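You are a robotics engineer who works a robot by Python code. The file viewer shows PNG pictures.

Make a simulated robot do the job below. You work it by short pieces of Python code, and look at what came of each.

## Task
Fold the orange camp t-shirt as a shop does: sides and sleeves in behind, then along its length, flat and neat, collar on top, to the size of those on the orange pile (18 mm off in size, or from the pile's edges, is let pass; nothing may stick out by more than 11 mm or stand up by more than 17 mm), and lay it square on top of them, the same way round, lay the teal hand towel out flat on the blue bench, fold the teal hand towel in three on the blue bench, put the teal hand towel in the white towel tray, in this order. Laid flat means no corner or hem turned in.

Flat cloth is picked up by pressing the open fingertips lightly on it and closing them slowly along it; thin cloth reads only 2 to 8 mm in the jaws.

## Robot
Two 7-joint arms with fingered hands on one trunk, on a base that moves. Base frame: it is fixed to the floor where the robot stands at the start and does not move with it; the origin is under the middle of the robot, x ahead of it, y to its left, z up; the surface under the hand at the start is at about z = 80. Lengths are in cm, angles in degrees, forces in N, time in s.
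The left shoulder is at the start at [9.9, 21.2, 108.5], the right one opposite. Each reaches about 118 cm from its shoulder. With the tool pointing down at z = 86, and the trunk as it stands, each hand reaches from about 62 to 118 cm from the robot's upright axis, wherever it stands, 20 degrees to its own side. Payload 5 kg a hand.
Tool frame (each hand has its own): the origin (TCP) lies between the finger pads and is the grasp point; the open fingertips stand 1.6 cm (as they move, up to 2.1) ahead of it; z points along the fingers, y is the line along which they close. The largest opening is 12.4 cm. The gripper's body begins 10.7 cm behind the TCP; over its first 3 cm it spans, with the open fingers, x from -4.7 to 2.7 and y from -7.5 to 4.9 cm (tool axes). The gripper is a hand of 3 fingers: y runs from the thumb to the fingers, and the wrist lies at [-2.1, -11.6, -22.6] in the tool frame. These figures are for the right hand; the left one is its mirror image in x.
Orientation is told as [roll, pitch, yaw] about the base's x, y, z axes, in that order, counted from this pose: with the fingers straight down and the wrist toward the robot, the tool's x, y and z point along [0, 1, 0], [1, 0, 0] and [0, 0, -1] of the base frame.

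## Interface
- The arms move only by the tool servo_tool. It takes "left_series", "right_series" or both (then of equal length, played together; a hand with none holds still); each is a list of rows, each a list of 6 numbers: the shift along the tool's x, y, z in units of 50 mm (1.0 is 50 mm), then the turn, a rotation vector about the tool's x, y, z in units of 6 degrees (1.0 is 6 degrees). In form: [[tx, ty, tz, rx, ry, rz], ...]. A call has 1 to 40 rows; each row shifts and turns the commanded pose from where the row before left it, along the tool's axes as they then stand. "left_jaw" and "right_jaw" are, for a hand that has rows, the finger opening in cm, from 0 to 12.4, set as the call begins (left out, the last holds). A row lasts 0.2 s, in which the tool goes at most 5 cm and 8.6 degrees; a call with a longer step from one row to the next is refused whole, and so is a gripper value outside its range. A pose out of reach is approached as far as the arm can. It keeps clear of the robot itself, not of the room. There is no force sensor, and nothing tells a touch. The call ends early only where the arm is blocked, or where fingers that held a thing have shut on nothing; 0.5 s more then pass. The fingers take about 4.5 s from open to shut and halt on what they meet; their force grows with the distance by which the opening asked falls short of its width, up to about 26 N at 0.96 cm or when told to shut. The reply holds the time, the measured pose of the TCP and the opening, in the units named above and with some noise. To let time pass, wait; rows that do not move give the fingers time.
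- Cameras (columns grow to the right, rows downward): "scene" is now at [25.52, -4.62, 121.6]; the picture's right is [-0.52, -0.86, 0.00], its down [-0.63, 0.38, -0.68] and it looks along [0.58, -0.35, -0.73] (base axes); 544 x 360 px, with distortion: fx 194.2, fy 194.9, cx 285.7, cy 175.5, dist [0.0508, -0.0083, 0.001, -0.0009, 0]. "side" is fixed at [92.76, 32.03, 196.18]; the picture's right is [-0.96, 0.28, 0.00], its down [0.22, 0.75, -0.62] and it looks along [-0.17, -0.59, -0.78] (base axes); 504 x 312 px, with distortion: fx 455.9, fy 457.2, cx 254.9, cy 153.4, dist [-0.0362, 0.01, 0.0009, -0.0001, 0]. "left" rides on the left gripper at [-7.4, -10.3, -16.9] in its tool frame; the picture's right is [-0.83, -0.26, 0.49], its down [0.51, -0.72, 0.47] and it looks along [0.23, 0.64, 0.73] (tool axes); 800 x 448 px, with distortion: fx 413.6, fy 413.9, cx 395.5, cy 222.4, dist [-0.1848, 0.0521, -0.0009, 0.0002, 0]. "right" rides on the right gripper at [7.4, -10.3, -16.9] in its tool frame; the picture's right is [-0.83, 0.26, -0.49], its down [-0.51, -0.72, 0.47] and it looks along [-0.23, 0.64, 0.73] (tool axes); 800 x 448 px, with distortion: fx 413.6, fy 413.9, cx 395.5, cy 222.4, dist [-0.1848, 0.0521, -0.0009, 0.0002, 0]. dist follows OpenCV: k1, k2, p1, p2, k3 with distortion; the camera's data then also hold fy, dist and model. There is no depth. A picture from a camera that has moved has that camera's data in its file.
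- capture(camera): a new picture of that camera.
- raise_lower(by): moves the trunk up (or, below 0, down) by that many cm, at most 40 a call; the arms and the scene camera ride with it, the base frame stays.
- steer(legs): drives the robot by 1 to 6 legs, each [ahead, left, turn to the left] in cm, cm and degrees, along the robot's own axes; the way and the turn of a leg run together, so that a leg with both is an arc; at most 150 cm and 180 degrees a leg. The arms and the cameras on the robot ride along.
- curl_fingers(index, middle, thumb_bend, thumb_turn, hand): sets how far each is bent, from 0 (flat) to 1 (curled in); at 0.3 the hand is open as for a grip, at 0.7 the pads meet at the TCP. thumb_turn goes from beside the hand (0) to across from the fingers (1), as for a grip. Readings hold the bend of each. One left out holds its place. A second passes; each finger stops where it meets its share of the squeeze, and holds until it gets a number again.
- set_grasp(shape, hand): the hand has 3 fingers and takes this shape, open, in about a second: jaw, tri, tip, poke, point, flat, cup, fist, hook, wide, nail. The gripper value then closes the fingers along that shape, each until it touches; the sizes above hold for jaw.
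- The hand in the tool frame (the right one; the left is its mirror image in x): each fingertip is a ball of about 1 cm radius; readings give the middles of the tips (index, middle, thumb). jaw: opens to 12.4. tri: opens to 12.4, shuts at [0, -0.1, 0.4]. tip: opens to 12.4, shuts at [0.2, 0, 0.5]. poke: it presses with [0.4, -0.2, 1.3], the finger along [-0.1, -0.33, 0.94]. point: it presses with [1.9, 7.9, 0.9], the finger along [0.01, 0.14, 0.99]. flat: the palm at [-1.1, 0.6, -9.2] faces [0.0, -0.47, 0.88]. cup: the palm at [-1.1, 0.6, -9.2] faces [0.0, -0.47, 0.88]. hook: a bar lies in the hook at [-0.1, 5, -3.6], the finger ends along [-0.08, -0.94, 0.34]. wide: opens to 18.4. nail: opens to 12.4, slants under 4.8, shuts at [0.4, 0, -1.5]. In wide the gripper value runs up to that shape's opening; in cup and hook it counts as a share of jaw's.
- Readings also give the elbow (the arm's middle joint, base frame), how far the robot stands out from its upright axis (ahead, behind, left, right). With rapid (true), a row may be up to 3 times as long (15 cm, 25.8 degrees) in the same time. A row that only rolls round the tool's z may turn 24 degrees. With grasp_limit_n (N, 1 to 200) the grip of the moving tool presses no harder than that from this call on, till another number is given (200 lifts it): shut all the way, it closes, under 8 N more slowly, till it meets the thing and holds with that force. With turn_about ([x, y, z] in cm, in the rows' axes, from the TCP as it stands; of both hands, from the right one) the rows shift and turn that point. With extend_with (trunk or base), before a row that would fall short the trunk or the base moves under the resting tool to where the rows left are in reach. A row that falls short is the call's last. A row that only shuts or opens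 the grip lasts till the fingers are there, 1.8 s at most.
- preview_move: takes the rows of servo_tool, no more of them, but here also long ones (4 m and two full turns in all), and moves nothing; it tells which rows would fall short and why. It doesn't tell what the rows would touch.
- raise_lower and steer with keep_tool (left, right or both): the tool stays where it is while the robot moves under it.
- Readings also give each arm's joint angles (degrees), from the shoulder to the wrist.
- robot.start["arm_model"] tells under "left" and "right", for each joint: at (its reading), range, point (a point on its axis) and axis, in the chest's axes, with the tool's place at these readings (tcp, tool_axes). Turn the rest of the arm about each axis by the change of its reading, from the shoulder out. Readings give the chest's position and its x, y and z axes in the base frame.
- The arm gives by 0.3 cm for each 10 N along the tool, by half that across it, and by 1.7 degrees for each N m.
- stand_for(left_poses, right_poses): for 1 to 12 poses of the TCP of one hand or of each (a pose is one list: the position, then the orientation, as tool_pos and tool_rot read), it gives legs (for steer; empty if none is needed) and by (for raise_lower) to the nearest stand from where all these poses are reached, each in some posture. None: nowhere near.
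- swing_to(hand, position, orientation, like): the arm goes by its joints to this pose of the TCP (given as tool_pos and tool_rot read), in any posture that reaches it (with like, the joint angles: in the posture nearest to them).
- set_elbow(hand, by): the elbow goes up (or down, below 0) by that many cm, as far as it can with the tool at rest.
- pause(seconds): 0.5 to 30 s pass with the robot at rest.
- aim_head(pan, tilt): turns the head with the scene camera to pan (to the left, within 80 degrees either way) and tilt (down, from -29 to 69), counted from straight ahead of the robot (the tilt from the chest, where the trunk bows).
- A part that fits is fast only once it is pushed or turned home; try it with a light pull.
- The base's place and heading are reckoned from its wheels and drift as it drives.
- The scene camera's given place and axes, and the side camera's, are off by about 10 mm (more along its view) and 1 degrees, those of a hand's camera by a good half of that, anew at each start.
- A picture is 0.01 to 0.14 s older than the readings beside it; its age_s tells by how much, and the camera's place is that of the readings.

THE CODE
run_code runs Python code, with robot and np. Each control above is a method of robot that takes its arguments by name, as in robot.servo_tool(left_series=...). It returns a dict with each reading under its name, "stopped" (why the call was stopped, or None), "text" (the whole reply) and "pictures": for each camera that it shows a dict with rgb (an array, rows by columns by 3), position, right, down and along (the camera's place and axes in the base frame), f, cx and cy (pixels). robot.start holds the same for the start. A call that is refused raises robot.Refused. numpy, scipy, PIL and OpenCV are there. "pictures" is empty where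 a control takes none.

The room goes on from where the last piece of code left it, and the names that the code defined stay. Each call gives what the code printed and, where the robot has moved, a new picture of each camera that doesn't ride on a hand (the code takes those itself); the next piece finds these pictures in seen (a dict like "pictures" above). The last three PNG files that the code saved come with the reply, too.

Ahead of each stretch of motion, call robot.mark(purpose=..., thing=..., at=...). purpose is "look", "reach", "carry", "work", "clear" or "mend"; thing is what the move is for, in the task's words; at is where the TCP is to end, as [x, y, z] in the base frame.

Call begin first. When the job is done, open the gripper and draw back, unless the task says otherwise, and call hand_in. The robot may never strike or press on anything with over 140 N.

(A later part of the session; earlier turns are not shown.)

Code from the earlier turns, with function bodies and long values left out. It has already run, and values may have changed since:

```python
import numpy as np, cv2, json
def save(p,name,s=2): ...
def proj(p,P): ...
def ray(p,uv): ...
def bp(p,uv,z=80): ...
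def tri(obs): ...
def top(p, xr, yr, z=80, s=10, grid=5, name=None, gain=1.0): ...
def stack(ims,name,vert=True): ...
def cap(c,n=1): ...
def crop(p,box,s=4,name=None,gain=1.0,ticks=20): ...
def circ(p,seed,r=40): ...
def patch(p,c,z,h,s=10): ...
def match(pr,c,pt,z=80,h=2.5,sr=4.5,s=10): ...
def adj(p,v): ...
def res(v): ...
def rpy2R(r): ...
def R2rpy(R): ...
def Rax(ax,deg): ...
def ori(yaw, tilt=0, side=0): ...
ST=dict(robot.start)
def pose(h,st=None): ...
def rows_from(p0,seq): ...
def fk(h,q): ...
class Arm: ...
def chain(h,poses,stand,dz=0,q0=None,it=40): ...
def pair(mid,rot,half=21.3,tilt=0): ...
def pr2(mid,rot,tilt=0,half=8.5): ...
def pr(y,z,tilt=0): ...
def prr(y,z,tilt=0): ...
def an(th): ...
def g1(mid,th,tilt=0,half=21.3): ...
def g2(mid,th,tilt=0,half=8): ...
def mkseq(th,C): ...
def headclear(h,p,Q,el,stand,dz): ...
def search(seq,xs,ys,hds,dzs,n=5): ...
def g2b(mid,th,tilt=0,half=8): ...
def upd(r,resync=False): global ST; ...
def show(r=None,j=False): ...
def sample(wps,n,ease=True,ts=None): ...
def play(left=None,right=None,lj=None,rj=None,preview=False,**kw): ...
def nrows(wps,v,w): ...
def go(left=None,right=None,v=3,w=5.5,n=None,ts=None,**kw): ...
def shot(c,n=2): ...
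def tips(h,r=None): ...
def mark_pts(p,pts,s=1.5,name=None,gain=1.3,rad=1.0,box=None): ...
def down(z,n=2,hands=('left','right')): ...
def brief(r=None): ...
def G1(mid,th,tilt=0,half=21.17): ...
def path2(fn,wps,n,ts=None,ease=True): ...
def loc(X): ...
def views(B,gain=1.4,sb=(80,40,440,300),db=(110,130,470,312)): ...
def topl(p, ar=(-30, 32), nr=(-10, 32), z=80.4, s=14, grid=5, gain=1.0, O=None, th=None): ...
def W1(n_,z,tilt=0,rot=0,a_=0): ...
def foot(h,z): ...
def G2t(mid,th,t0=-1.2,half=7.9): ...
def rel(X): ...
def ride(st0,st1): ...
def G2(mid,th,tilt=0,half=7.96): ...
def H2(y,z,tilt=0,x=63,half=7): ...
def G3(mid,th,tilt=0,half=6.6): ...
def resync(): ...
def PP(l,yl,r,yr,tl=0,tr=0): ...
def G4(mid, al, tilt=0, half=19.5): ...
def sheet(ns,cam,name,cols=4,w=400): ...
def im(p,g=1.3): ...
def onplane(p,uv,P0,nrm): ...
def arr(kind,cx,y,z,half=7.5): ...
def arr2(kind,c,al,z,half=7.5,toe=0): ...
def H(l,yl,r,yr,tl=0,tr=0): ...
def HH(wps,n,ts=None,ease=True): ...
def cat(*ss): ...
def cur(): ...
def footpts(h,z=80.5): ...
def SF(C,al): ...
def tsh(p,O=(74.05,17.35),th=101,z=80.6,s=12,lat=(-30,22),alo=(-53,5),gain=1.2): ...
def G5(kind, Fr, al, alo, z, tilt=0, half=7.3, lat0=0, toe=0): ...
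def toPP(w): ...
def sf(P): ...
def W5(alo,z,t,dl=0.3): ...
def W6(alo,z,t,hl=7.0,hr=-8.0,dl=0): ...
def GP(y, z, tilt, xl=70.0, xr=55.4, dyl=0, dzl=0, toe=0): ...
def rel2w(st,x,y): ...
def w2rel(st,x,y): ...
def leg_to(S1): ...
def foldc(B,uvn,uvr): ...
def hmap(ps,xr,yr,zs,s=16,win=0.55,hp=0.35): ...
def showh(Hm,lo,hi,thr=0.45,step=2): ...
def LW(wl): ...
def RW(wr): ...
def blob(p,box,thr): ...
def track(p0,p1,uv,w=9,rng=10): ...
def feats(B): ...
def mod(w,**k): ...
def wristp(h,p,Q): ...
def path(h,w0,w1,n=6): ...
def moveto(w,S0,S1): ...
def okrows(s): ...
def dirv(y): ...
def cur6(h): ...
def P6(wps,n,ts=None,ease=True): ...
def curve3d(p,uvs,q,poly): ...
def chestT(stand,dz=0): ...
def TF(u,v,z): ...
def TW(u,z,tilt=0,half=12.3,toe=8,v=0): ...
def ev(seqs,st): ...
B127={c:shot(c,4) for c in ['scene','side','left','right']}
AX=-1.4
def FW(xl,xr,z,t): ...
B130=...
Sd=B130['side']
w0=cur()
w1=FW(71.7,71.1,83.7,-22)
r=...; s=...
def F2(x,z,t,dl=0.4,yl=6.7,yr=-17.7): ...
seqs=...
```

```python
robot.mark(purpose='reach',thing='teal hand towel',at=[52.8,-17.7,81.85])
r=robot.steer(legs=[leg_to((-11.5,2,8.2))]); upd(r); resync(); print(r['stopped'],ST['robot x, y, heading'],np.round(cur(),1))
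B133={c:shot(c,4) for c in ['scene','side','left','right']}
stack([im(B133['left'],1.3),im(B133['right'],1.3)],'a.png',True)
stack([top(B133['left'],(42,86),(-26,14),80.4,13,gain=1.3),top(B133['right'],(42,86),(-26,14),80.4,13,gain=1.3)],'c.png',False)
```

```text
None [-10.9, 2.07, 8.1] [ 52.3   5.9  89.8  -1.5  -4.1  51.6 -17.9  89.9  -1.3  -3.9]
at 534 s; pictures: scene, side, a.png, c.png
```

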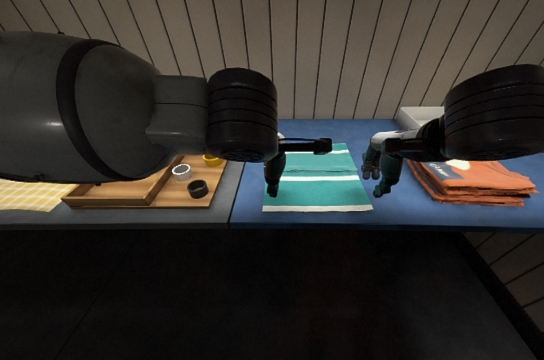

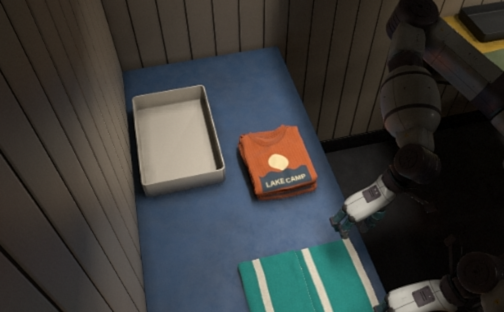

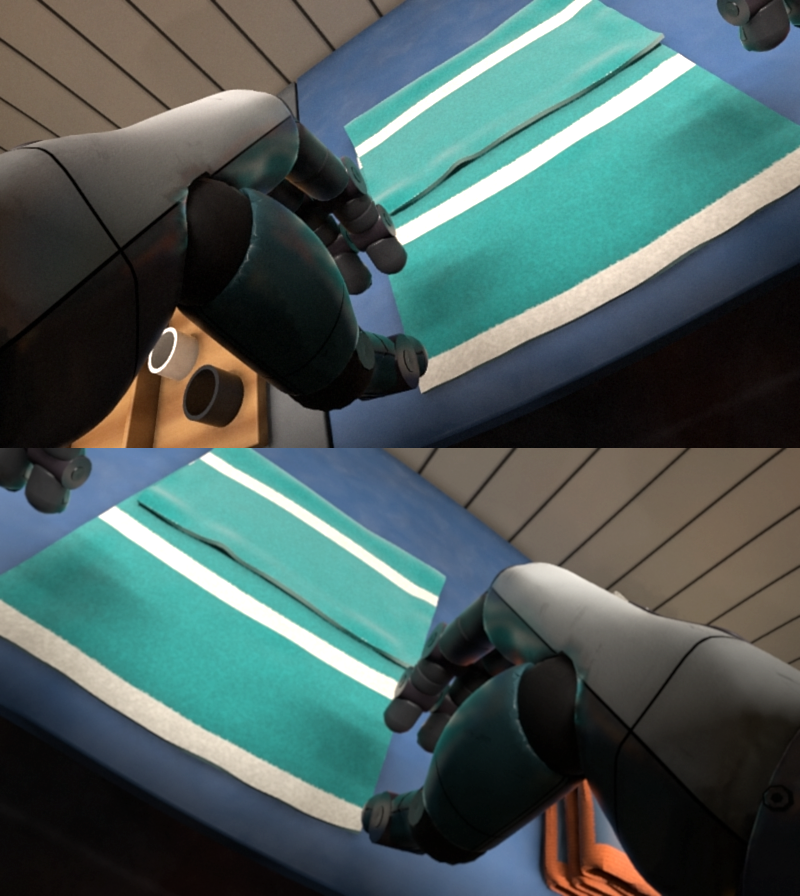

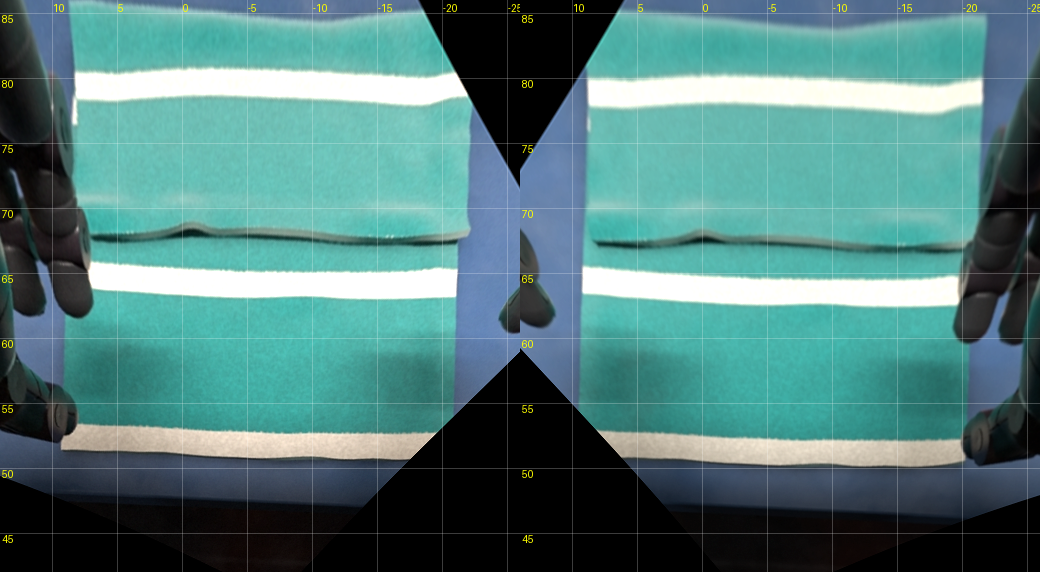

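```python
w0=cur()
wa=[53.55,6.8,85.0,AX,-1.2, 52.4,-17.5,85.0,AX,-1.2]
wd=mod(wa,lz=81.75,rz=81.85)
s=cat(HH([w0,wa],4),HH([wa,wd],4))
r=play(**s,preview=True)
if r['text'].startswith('every row'):
    r=play(**s,lj=4.3,rj=4.3); show(j=True); print(tips('left').round(2),tips('right').round(2))
    B134={c:shot(c,2) for c in ['left','right']}
    w1=mod(wd,lx=wd[0]+2.1,rx=wd[5]+2.1,lz=81.85,rz=81.9)
    s=cat(HH([wd,w1],9,ease=False),HH([w1,w1],2,ts=[0,1]))
    r=play(**s,lj=0,rj=0); show(); print(tips('left').round(2),tips('right').round(2))
    robot.mark(purpose='work',thing='teal hand towel',at=[77.5,-18.2,84.1])
    w2=mod(w1,lx=w1[0]+1.0,rx=w1[5]+1.0,lz=86.5,rz=86.5)
    r=play(**HH([w1,w2],5)); show()
    B135={c:shot(c,3) for c in ['scene','side','left','right']}
    stack([im(B135['left'],1.4),im(B135['right'],1.4)],'a.png',True)
    stack([crop(B135['left'],(320,220,500,400),3,None,1.8),crop(B135['right'],(300,220,480,400),3,None,1.8)],'b.png',False)
```

```text
every row is in reach
left fingertips at the last pose, as now bent (base frame): [[56.3, 5.8, 81.4], [56.4, 8.3, 81.5], [50.7, 6.8, 81.5]]
right fingertips at the last pose, as now bent (base frame): [[55.3, -16.8, 81.4], [55.3, -19.2, 81.4], [49.6, -17.4, 81.4]]
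t 535.7 stopped None
left [53.54, 6.76, 81.95] [-0.1, -1.5, -1.5] w 4.3 err [-0.01 -0.04  0.2 ] 0.3 [0.56, 0.56, 0.56, 1.0] ([127.2, 32.5, -96.8, 126.1, 48.3, -82.0, 88.9], [34.61, 52.8, 108.6])
right [52.48, -17.47, 81.97] [0.1, -1.5, -1.2] w 3.95 err [0.08 0.03 0.12] 0.4 [0.56, 0.56, 0.58, 1.0] ([-11.3, 113.4, 35.2, 139.5, 47.2, -63.9, 92.1], [25.09, -57.71, 120.3])
[[56.65  5.74 81.56]
 [56.65  8.28 81.67]
 [50.3   6.89 81.57]] [[ 55.62 -16.69  81.57]
 [ 55.62 -19.17  81.53]
 [ 49.27 -17.37  81.44]]
t 538.3 stopped None
left [55.61, 6.75, 82.05] [0.0, -1.4, -1.5] w 0.0 err [-0.04 -0.05  0.2 ] 0.2 [0.69, 0.71, 0.7, 1.0] 
right [54.54, -17.44, 81.98] [0.0, -1.5, -1.2] w 0.28 err [0.04 0.06 0.08] 0.4 [0.7, 0.71, 0.68, 1.0] 
[[56.29  5.93 81.48]
 [56.2   8.28 81.54]
 [54.12  6.82 81.61]] [[ 55.45 -16.68  81.56]
 [ 55.03 -19.05  81.55]
 [ 53.52 -17.44  81.63]]
t 540.1 stopped None
left [56.68, 6.8, 86.68] [0.0, -1.4, -1.5] w 0.0 err [0.03 0.   0.18] 0.2 [0.69, 0.72, 0.7, 1.0] 
right [55.52, -17.48, 86.47] [0.1, -1.4, -1.2] w 0.03 err [ 0.02  0.02 -0.03] 0.3 [0.7, 0.71, 0.69, 1.0]
at 540 s; pictures: scene, side, a.png, b.png
```

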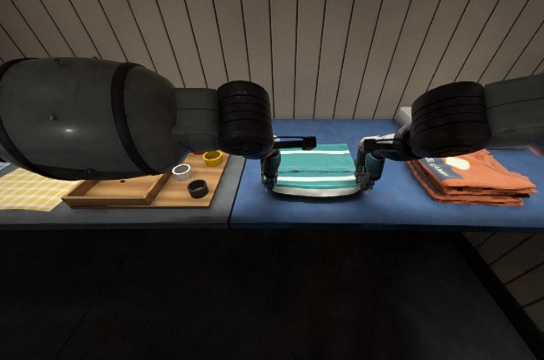

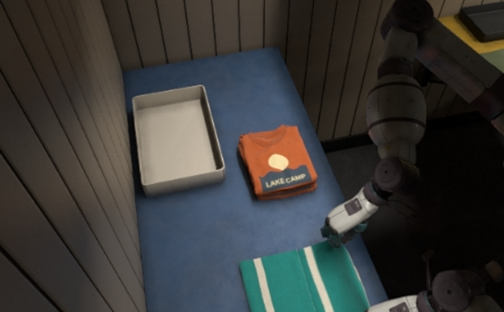

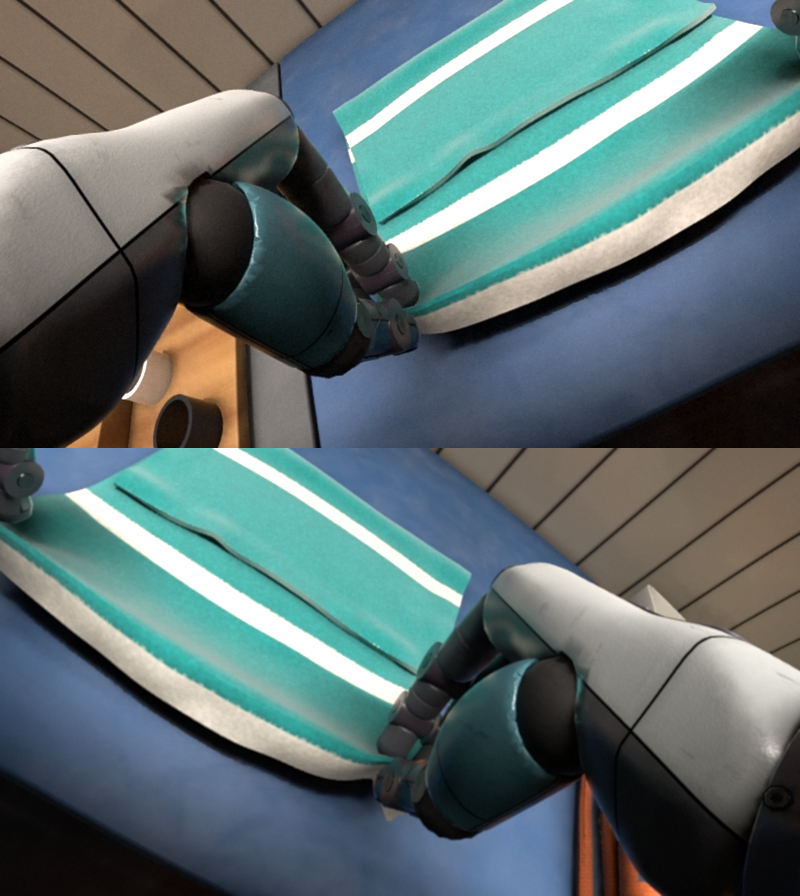

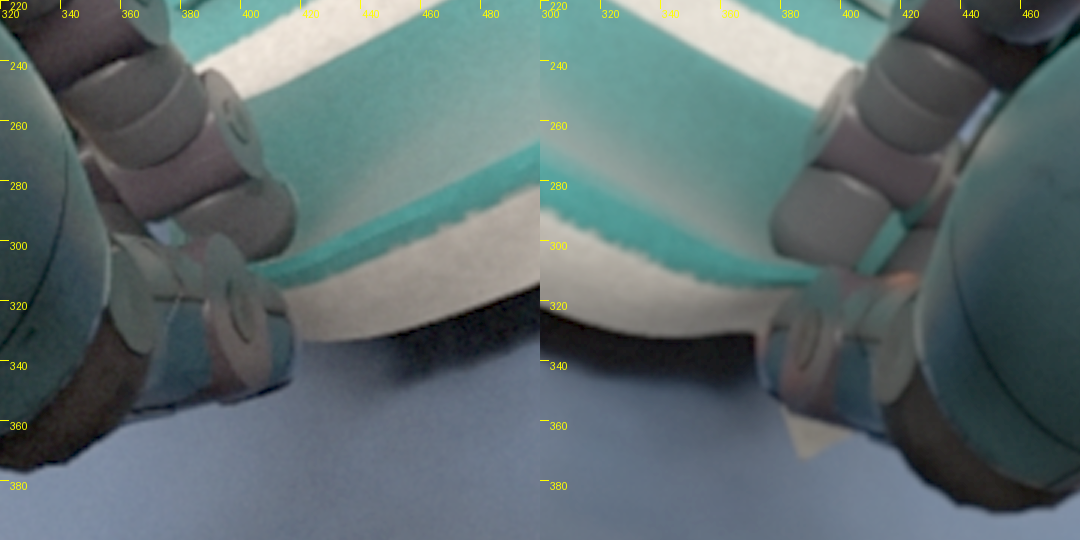

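```python
def F2(x,z,t): return [x+0.8,6.8-(x-55)*0.028,z,AX,t, x,-17.5-(x-55)*0.026,z,AX,t]
w0=cur()
W=[w0,F2(59.3,89.8,3),F2(65.0,91.0,9),F2(70.3,89.3,14),F2(73.0,86.8,18)]
s=HH(W,17); print(okrows(s))
r=play(**s,preview=True)
if r['text'].startswith('every row'):
    r=play(**s); show(j=True)
    B136={c:shot(c,3) for c in ['scene','side','left','right']}
    stack([im(B136['left'],1.2),im(B136['right'],1.2)],'a.png',True)
    stack([top(B133['side'],(46,94),(-26,2),81.0,12,gain=1.2),top(B135['side'],(46,94),(-26,2),81.0,12,gain=1.2),top(B136['side'],(46,94),(-26,2),81.0,12,gain=1.2)],'b.png',False)
    stack([top(B136['left'],(56,90),(-26,14),81.3,13,gain=1.2),top(B136['right'],(56,90),(-26,14),81.3,13,gain=1.2)],'c.png',False)
```

```text
0.3141781189872615
every row is in reach
left fingertips at the last pose, as now bent (base frame): [[74.1, 5.5, 86.4], [73.9, 7.8, 86.6], [72.2, 6.3, 87.0]]
right fingertips at the last pose, as now bent (base frame): [[73.8, -17.2, 86.1], [73.3, -19.5, 86.2], [71.8, -17.8, 86.9]]
t 544.1 stopped None
left [73.72, 6.29, 86.98] [-0.1, 17.9, -1.6] w 0.0 err [-0.08 -0.01  0.18] 0.2 [0.69, 0.72, 0.7, 1.0] ([129.6, 17.7, -90.5, 79.1, 77.8, -79.4, 53.2], [40.5, 41.89, 110.99])
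right [73.04, -17.89, 86.84] [0.0, 17.8, -1.2] w 0.0 err [0.04 0.08 0.04] 0.3 [0.7, 0.71, 0.69, 1.0] ([-19.2, 133.1, 43.9, 95.6, 96.3, -57.0, 51.7], [36.08, -46.2, 125.69])
at 544 s; pictures: scene, side, a.png, b.png, c.png
```

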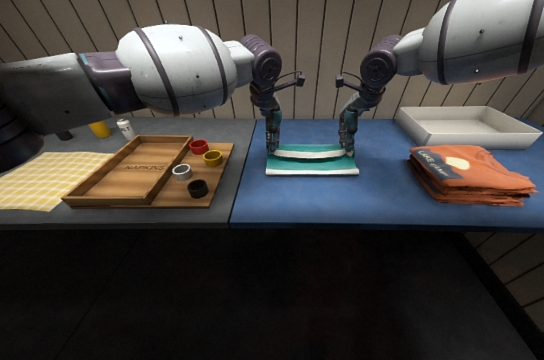

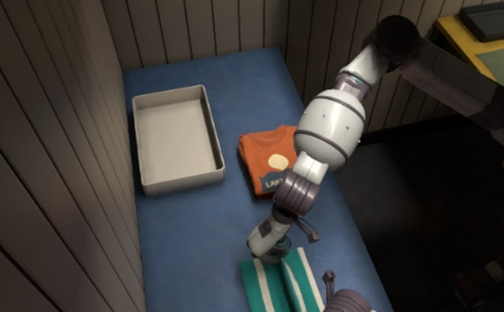

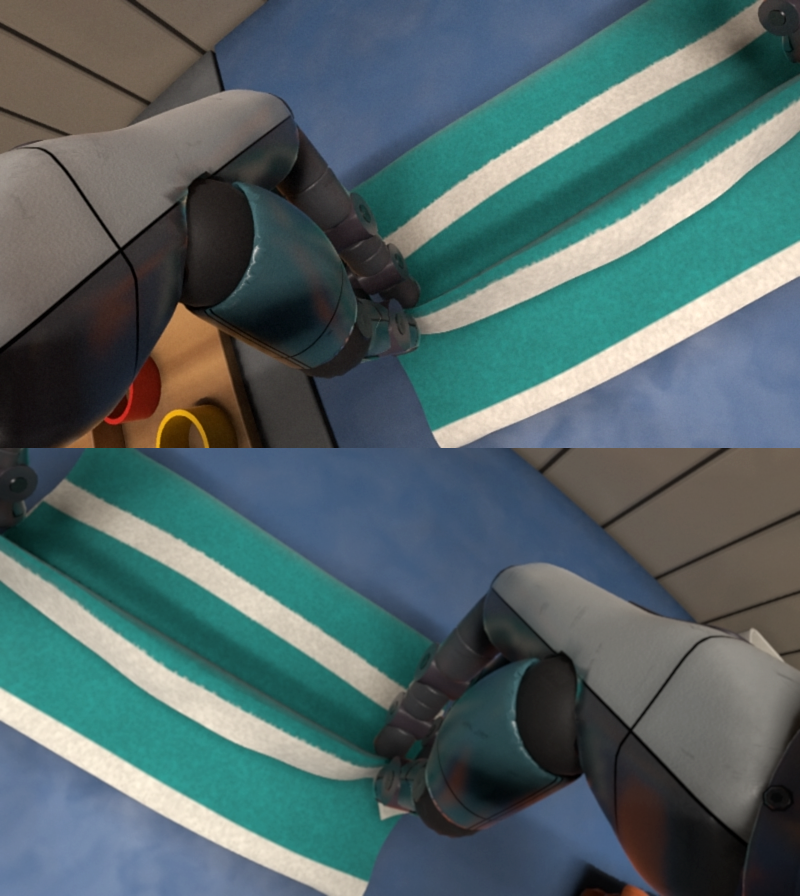

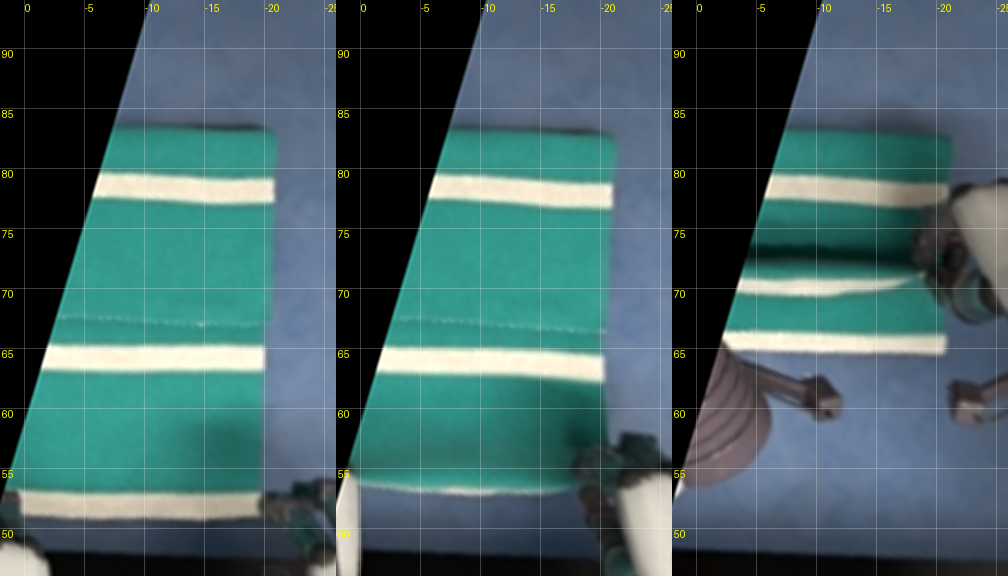

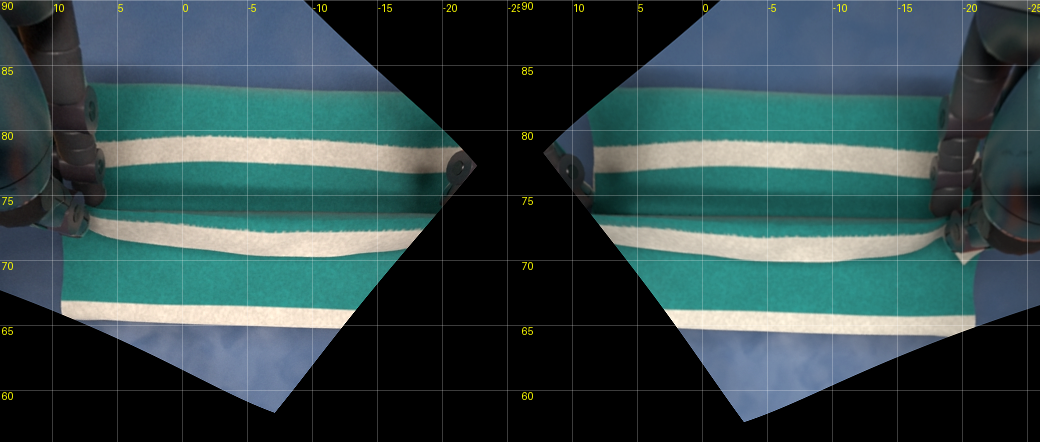

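```python
w0=cur()
s=HH([w0,F2(75.6,85.6,20),F2(77.3,84.3,22)],7)
r=play(**s,preview=True)
if r['text'].startswith('every row'):
    r=play(**s); show(j=True); print(tips('left').round(2),tips('right').round(2))
    B137={c:shot(c,3) for c in ['scene','side','left','right']}
    stack([im(B137['left'],1.2),im(B137['right'],1.2)],'a.png',True)
    stack([top(B137['side'],(56,90),(-26,2),81.3,15,gain=1.2),top(B137['scene'],(56,90),(-26,14),81.3,15,gain=1.2)],'b.png',False)
    stack([top(B137['left'],(56,90),(-26,14),81.3,13,gain=1.2),top(B137['right'],(56,90),(-26,14),81.3,13,gain=1.2)],'c.png',False)
```

```text
every row is in reach
left fingertips at the last pose, as now bent (base frame): [[78.3, 5.4, 83.9], [78.2, 7.7, 84.1], [76.5, 6.2, 84.6]]
right fingertips at the last pose, as now bent (base frame): [[78.0, -17.2, 83.6], [77.5, -19.6, 83.7], [76.1, -18.0, 84.5]]
t 546.0 stopped None
left [78.05, 6.14, 84.44] [-0.2, 21.7, -1.6] w 0.0 err [-0.05 -0.04  0.14] 0.4 [0.69, 0.72, 0.7, 1.0] ([127.1, 11.9, -89.6, 65.3, 79.9, -79.7, 44.8], [42.09, 37.4, 108.99])
right [77.4, -17.99, 84.31] [0.1, 21.7, -1.2] w 0.0 err [0.1  0.09 0.01] 0.4 [0.7, 0.71, 0.69, 1.0] ([-25.7, 137.5, 46.1, 84.2, 103.0, -58.0, 43.6], [39.59, -42.89, 123.49])
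[[78.22  5.32 83.82]
 [78.15  7.65 84.11]
 [76.53  6.14 84.54]] [[ 78.   -17.16  83.64]
 [ 77.6  -19.61  83.71]
 [ 76.21 -18.08  84.47]]
at 546 s; pictures: scene, side, a.png, b.png, c.png
```

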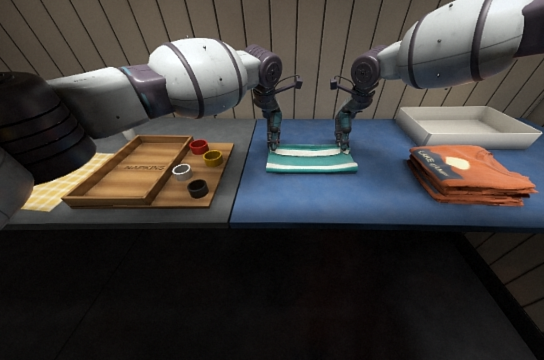

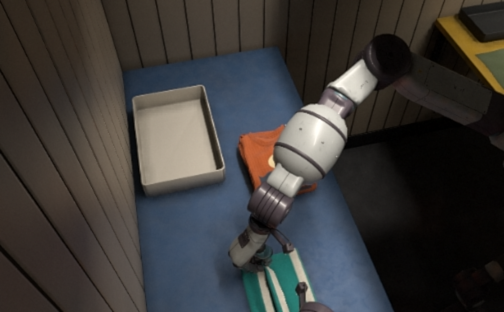

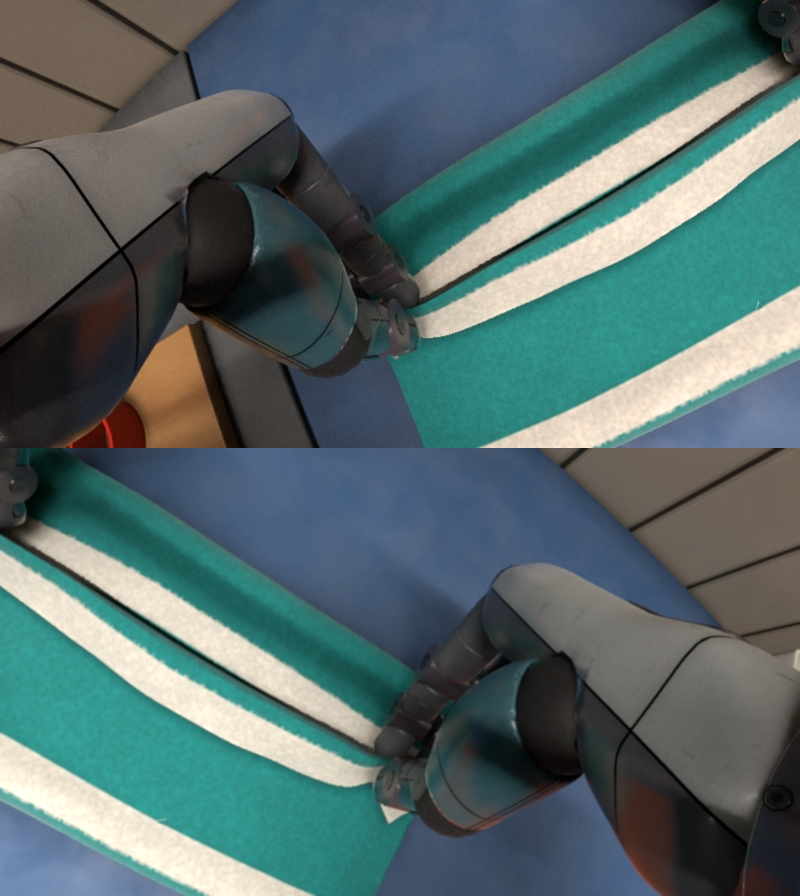

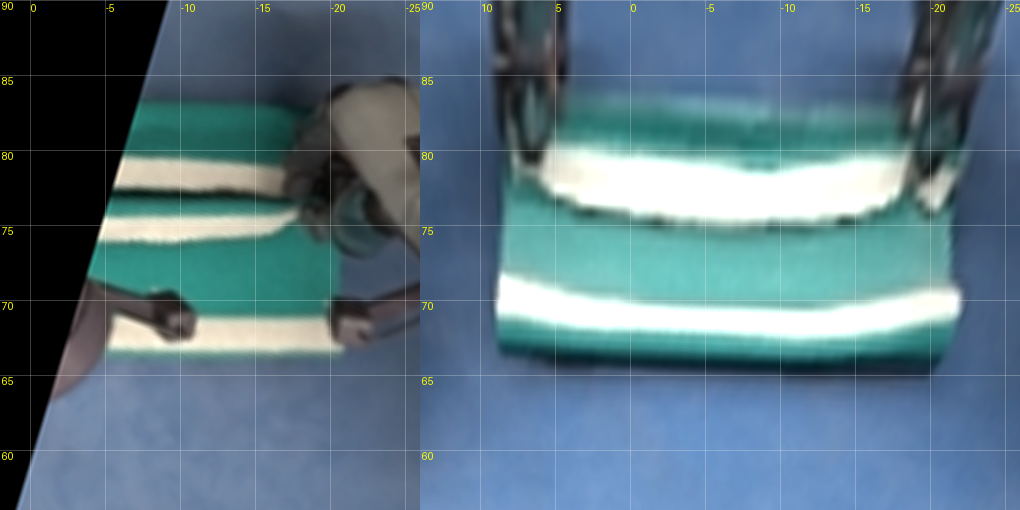

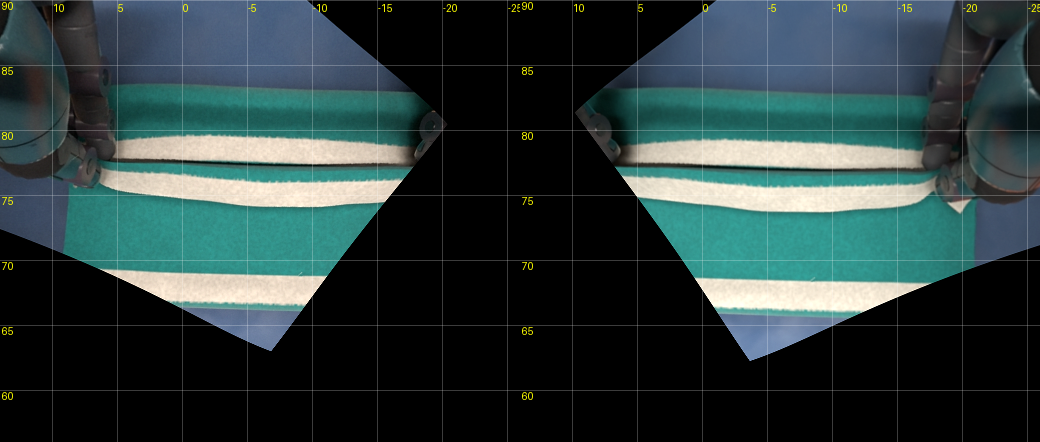

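```python
w1=cur()
w2=F2(79.3,83.9,10); w3=F2(86.0,83.8,8); w4=F2(86.0,88,4); w5=F2(82.0,93,0)
robot.mark(purpose='clear',thing='teal hand towel',at=[82.0,-18.2,93.0])
s=cat(HH([w1,w2],7,ease=False),HH([w2,w3,w4,w5],13))
r=play(**s,preview=True)
if r['text'].startswith('every row'):
    r=play(**s,lj=3.6,rj=3.6); show(j=True)
    B138={c:shot(c,4) for c in ['scene','side','left','right']}
    stack([im(B138['left'],1.2),im(B138['right'],1.2)],'a.png',True)
    stack([top(B138['side'],(56,90),(-26,2),81.3,15,gain=1.2),top(B138['scene'],(56,90),(-26,14),81.3,15,gain=1.2)],'b.png',False)
    stack([top(B138['left'],(56,90),(-26,14),81.3,13,gain=1.2),top(B138['right'],(56,90),(-26,14),81.3,13,gain=1.2)],'c.png',False)
```

```text
every row is in reach
left fingertips at the last pose, as now bent (base frame): [[83.2, 5.2, 92.7], [83.1, 7.5, 92.9], [81.3, 6.1, 92.7]]
right fingertips at the last pose, as now bent (base frame): [[82.9, -17.3, 92.6], [82.4, -19.7, 92.5], [80.9, -18.2, 92.7]]
t 550.7 stopped None
left [82.8, 5.99, 93.12] [0.0, 0.0, -1.5] w 3.6 err [ 0.   -0.05  0.12] 0.1 [0.58, 0.58, 0.58, 1.0] ([132.2, 16.0, -90.4, 75.1, 65.8, -69.4, 54.5], [40.81, 40.61, 113.32])
right [82.03, -18.13, 92.95] [-0.1, 0.1, -1.5] w 3.6 err [ 0.03  0.07 -0.05] 0.2 [0.58, 0.59, 0.58, 1.0] ([-17.0, 135.0, 43.5, 92.2, 82.7, -48.1, 59.2], [36.1, -45.1, 127.62])
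at 551 s; pictures: scene, side, a.png, b.png, c.png
```

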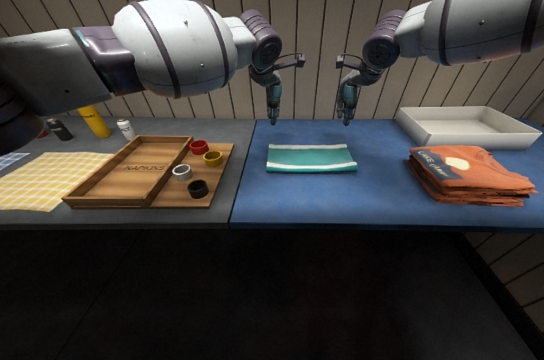

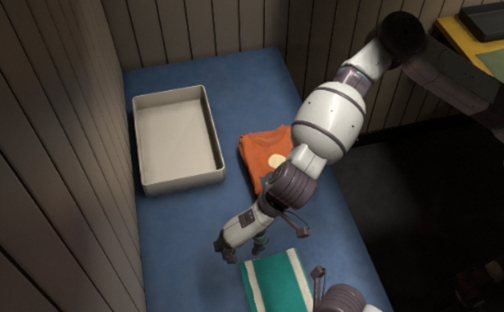

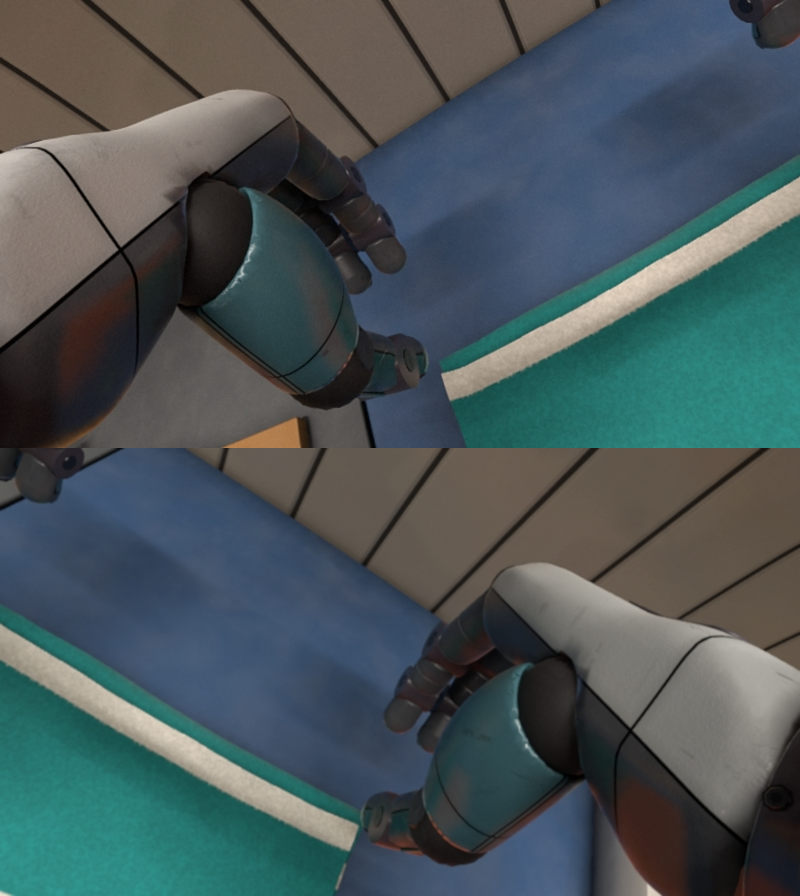

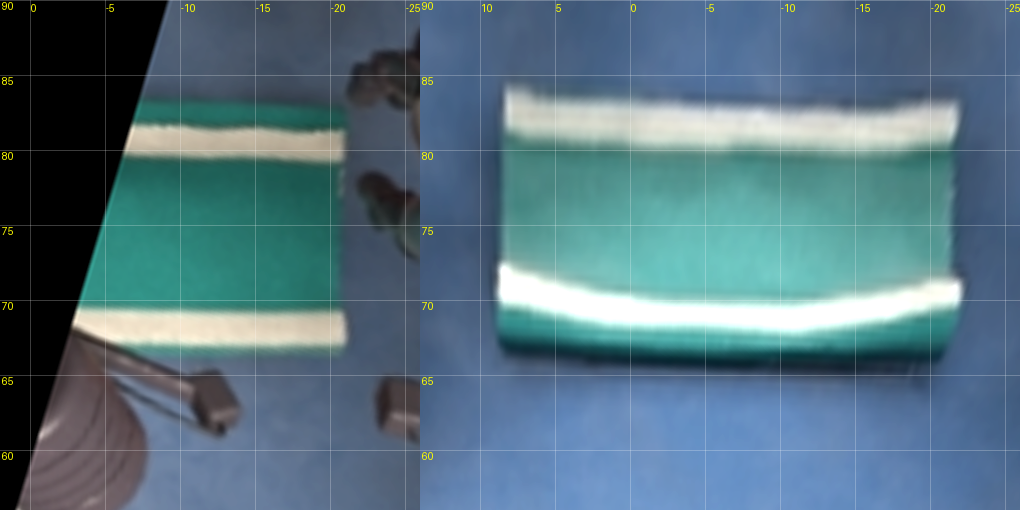

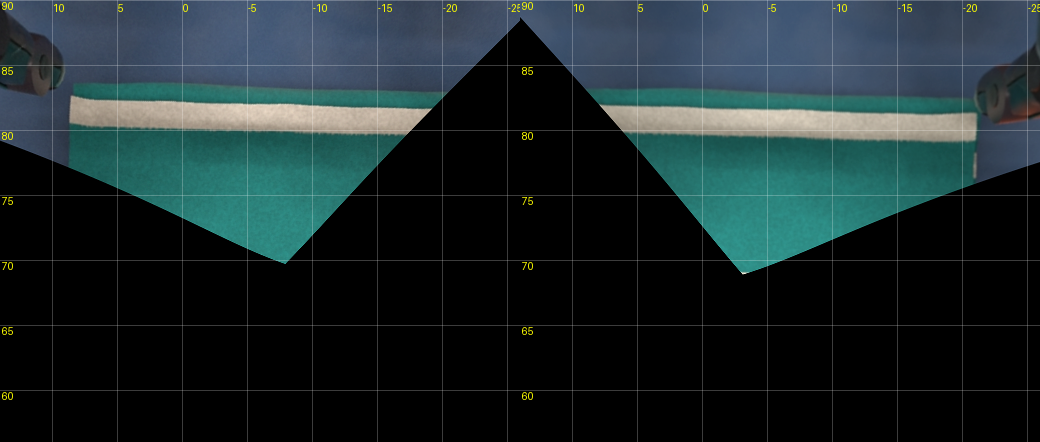

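```python
r=robot.pause(seconds=2); upd(r)
S=shot('side',10)
stack([top(S,(72,110),(-94,-42),87.2,11,gain=1.1),top(S,(72,110),(-94,-42),80.4,11,gain=1.1)],'a.png',False)
def TY(x,z,t,half=11.7,yc=-67.7,ax=-2): return [x+half*np.sin(np.radians(-ax)),yc+half,z,ax,t, x-half*np.sin(np.radians(-ax)),yc-half,z,ax,t]
seqs=[(TY(83,106,-8),0),(TY(83,96,-8),0),(TY(95.5,84,-10),0),(TY(97,84,-5),0),(TY(92,100,-8),0)]
for st in [(9,-26,-15),(9,-26,-20),(9,-23,-20),(6,-26,-12)]:
    print(st,ev(seqs,st),[chain('right',[toPP(w)[1]],st)[0][3] for w,_ in seqs[::2]],[chain('left',[toPP(w)[0]],st)[0][3] for w,_ in seqs[2:3]])
```

```text
(9, -26, -15) [[18, 20, 30, 31, 23], [25, 25, 12, 9, 16]] [array([ 25., -92., 125.]), array([ 38., -89., 118.]), array([ 34., -90., 123.])] [array([ 72., -10., 103.])]
(9, -26, -20) [[17, 19, 28, 30, 22], [18, 19, 6, 3, 10]] [array([ 25., -92., 125.]), array([ 38., -88., 116.]), array([ 33., -89., 122.])] [array([ 73., -10., 103.])]
(9, -23, -20) [[17, 19, 29, 30, 22], [19, 20, 7, 4, 11]] [array([ 24., -89., 125.]), array([ 37., -86., 116.]), array([ 33., -87., 122.])] [array([ 73., -10., 103.])]
(6, -26, -12) [[20, 22, 33, 33, 26], [26, 26, 13, 10, 17]] [array([ 25., -92., 125.]), array([ 38., -88., 117.]), array([ 33., -89., 122.])] [array([ 67., -11., 102.])]
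at 553 s; pictures: scene, side, a.png
```

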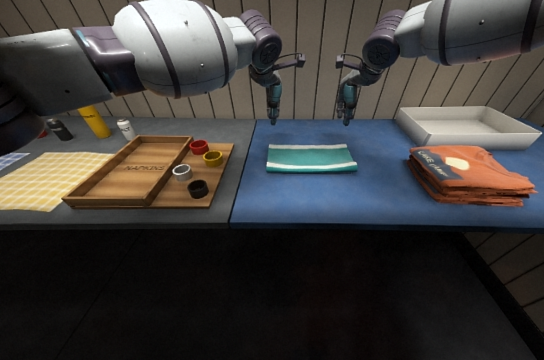

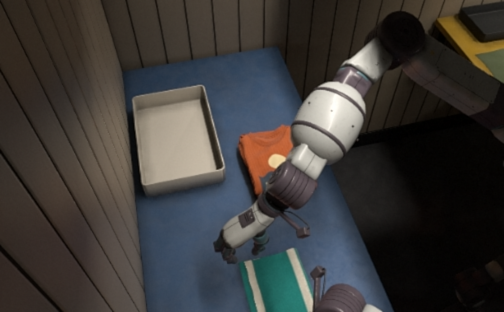

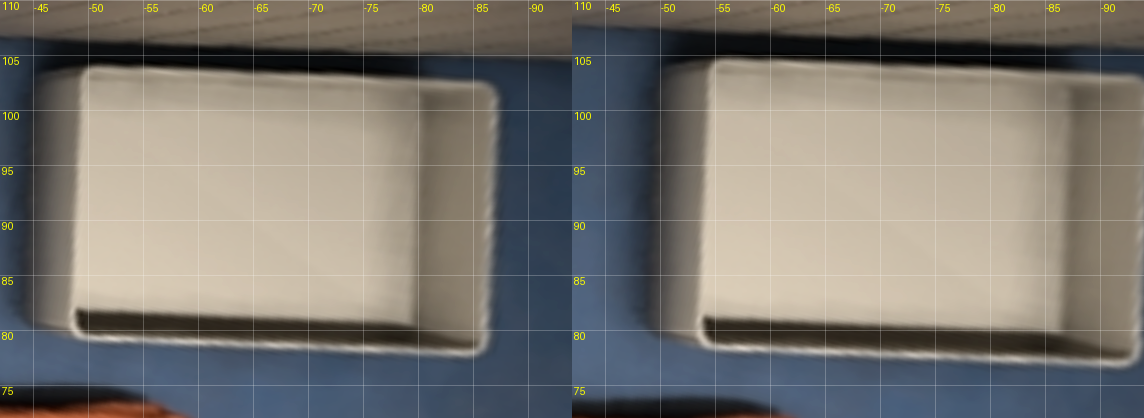

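```python
w0=cur(); AX2=-2.0
wa=[81.6,5.55,85.5,AX2,1.5, 80.5,-17.95,85.5,AX2,1.5]
wd=mod(wa,lz=81.85,rz=81.95)
s=cat(HH([w0,wa],5),HH([wa,wd],4))
r=play(**s,preview=True)
if r['text'].startswith('every row'):
    robot.mark(purpose='reach',thing='teal hand towel',at=[80.5,-17.95,81.95])
    r=play(**s,lj=4.7,rj=4.7); show(j=True); print(tips('left').round(2),tips('right').round(2))
    B139={c:shot(c,2) for c in ['left','right']}
    w1=mod(wd,lx=wd[0]-1.9,rx=wd[5]-1.9,lz=81.95,rz=82.0)
    s=cat(HH([wd,w1],9,ease=False),HH([w1,w1],3,ts=[0,1]))
    r=play(**s,lj=0,rj=0); show(); print(tips('left').round(2),tips('right').round(2))
    robot.mark(purpose='carry',thing='teal hand towel',at=[95.0,-79.4,84.0])
    w2=mod(w1,lx=w1[0]-1.2,rx=w1[5]-1.2,lz=87.5,rz=87.5)
    r=play(**HH([w1,w2],6)); show()
    B140={c:shot(c,3) for c in ['scene','side','left','right']}
    stack([im(B140['left'],1.3),im(B140['right'],1.3)],'a.png',True)
    stack([crop(B140['side'],(210,210,330,312),5,None,1.4),crop(B140['scene'],(255,110,370,190),4.5,None,1.3)],'b.png',False)
```

```text
every row is in reach
left fingertips at the last pose, as now bent (base frame): [[84.4, 4.6, 81.5], [84.5, 7.0, 81.5], [78.7, 5.6, 81.7]]
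right fingertips at the last pose, as now bent (base frame): [[83.4, -17.1, 81.4], [83.2, -19.4, 81.4], [77.7, -17.7, 81.6]]
t 555.0 stopped None
left [81.55, 5.57, 82.32] [0.1, 1.5, -1.9] w 4.55 err [-0.05  0.02  0.47] 0.1 [0.55, 0.55, 0.57, 1.0] ([126.1, 16.2, -93.9, 76.6, 61.2, -65.0, 58.1], [40.98, 40.7, 108.0])
right [80.53, -17.78, 82.36] [0.0, 1.3, -2.0] w 4.55 err [0.03 0.17 0.41] 0.2 [0.55, 0.55, 0.56, 1.0] ([-23.8, 135.3, 40.9, 94.4, 73.6, -43.0, 69.0], [38.19, -44.69, 123.79])
[[84.71  4.77 81.76]
 [84.88  7.04 81.74]
 [78.16  5.66 82.05]] [[ 83.88 -17.01  81.77]
 [ 83.82 -19.41  81.77]
 [ 77.1  -17.71  82.19]]
t 557.9 stopped None
left [79.63, 5.4, 82.53] [0.0, 1.4, -2.1] w 0.0 err [-0.07 -0.15  0.58] 0.1 [0.7, 0.71, 0.67, 1.0] 
right [78.59, -17.79, 82.4] [0.1, 1.4, -2.0] w 0.17 err [-0.01  0.16  0.4 ] 0.1 [0.7, 0.71, 0.66, 1.0] 
[[80.15  4.96 82.05]
 [80.32  7.03 81.99]
 [77.9   5.52 82.24]] [[ 79.38 -17.34  81.88]
 [ 79.24 -19.29  81.87]
 [ 76.85 -17.76  82.07]]
t 559.7 stopped None
left [78.48, 5.51, 87.68] [0.1, 1.3, -2.0] w 0.0 err [-0.02 -0.04  0.18] 0.2 [0.7, 0.71, 0.67, 1.0] 
right [77.48, -17.87, 87.46] [0.0, 1.3, -2.0] w 0.0 err [ 0.08  0.08 -0.04] 0.2 [0.68, 0.71, 0.67, 1.0]
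at 560 s; pictures: scene, side, a.png, b.png
```

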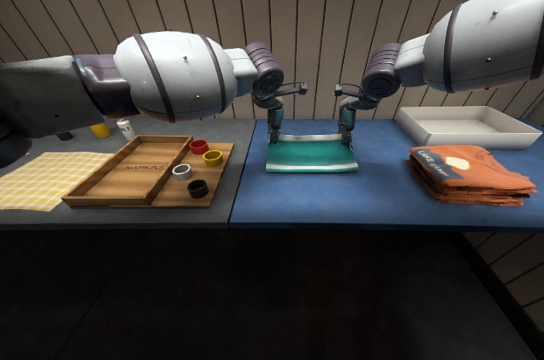

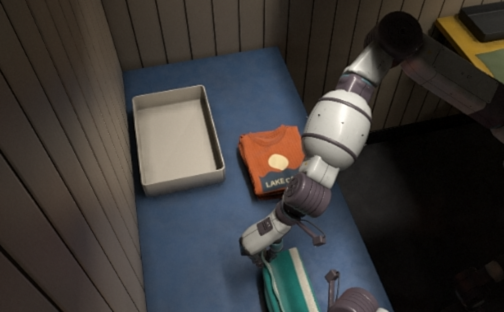

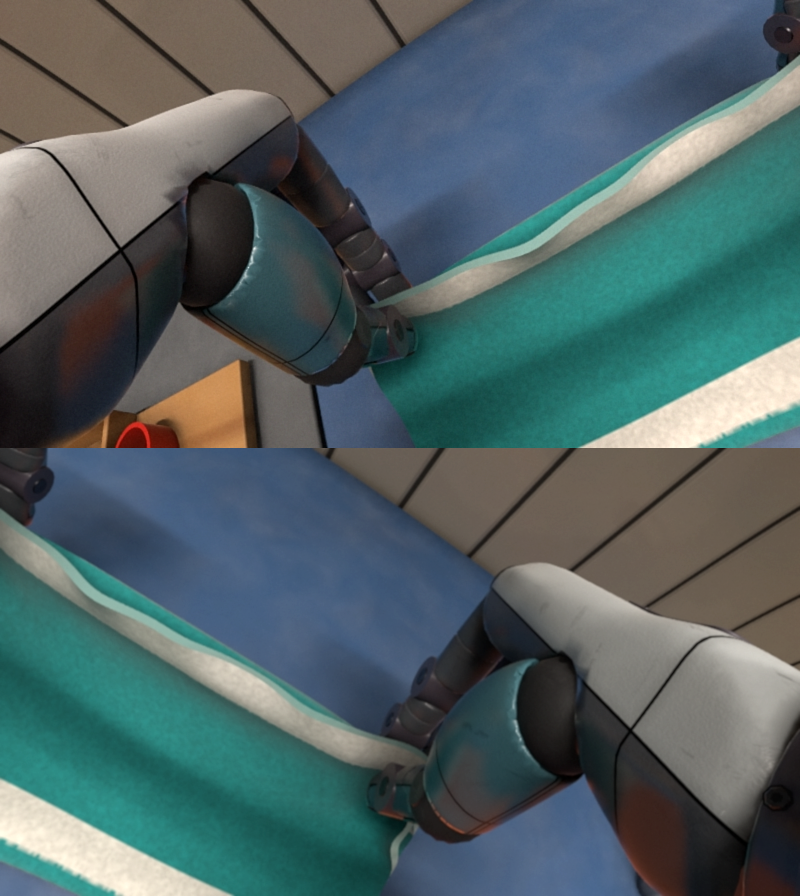

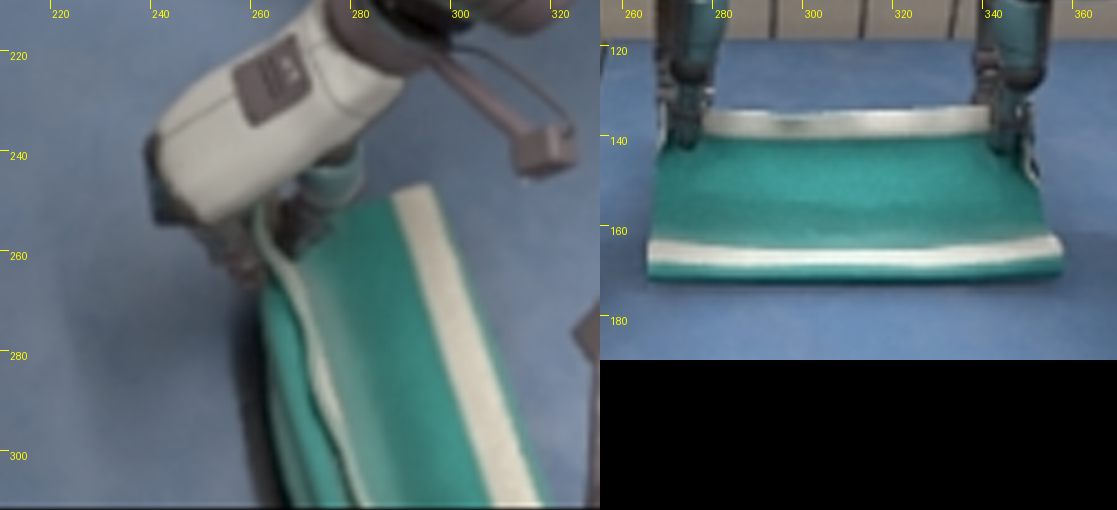

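```python
B141={c:shot(c,6) for c in ['scene','side','left','right']}
stack([crop(B141['left'],(340,240,480,380),3.9,None,1.8),crop(B141['left'],(670,10,800,150),3.9,None,1.8)],'a.png',False)
stack([crop(B141['right'],(0,10,130,150),3.9,None,1.8),crop(B141['right'],(320,270,460,440),3.3,None,1.8)],'b.png',False)
stack([crop(B141['side'],(240,235,300,300),9,None,1.6,ticks=10),crop(B141['scene'],(325,120,370,170),11,None,1.5,ticks=10)],'c.png',False)
```

```text
at 560 s; pictures: a.png, b.png, c.png
```

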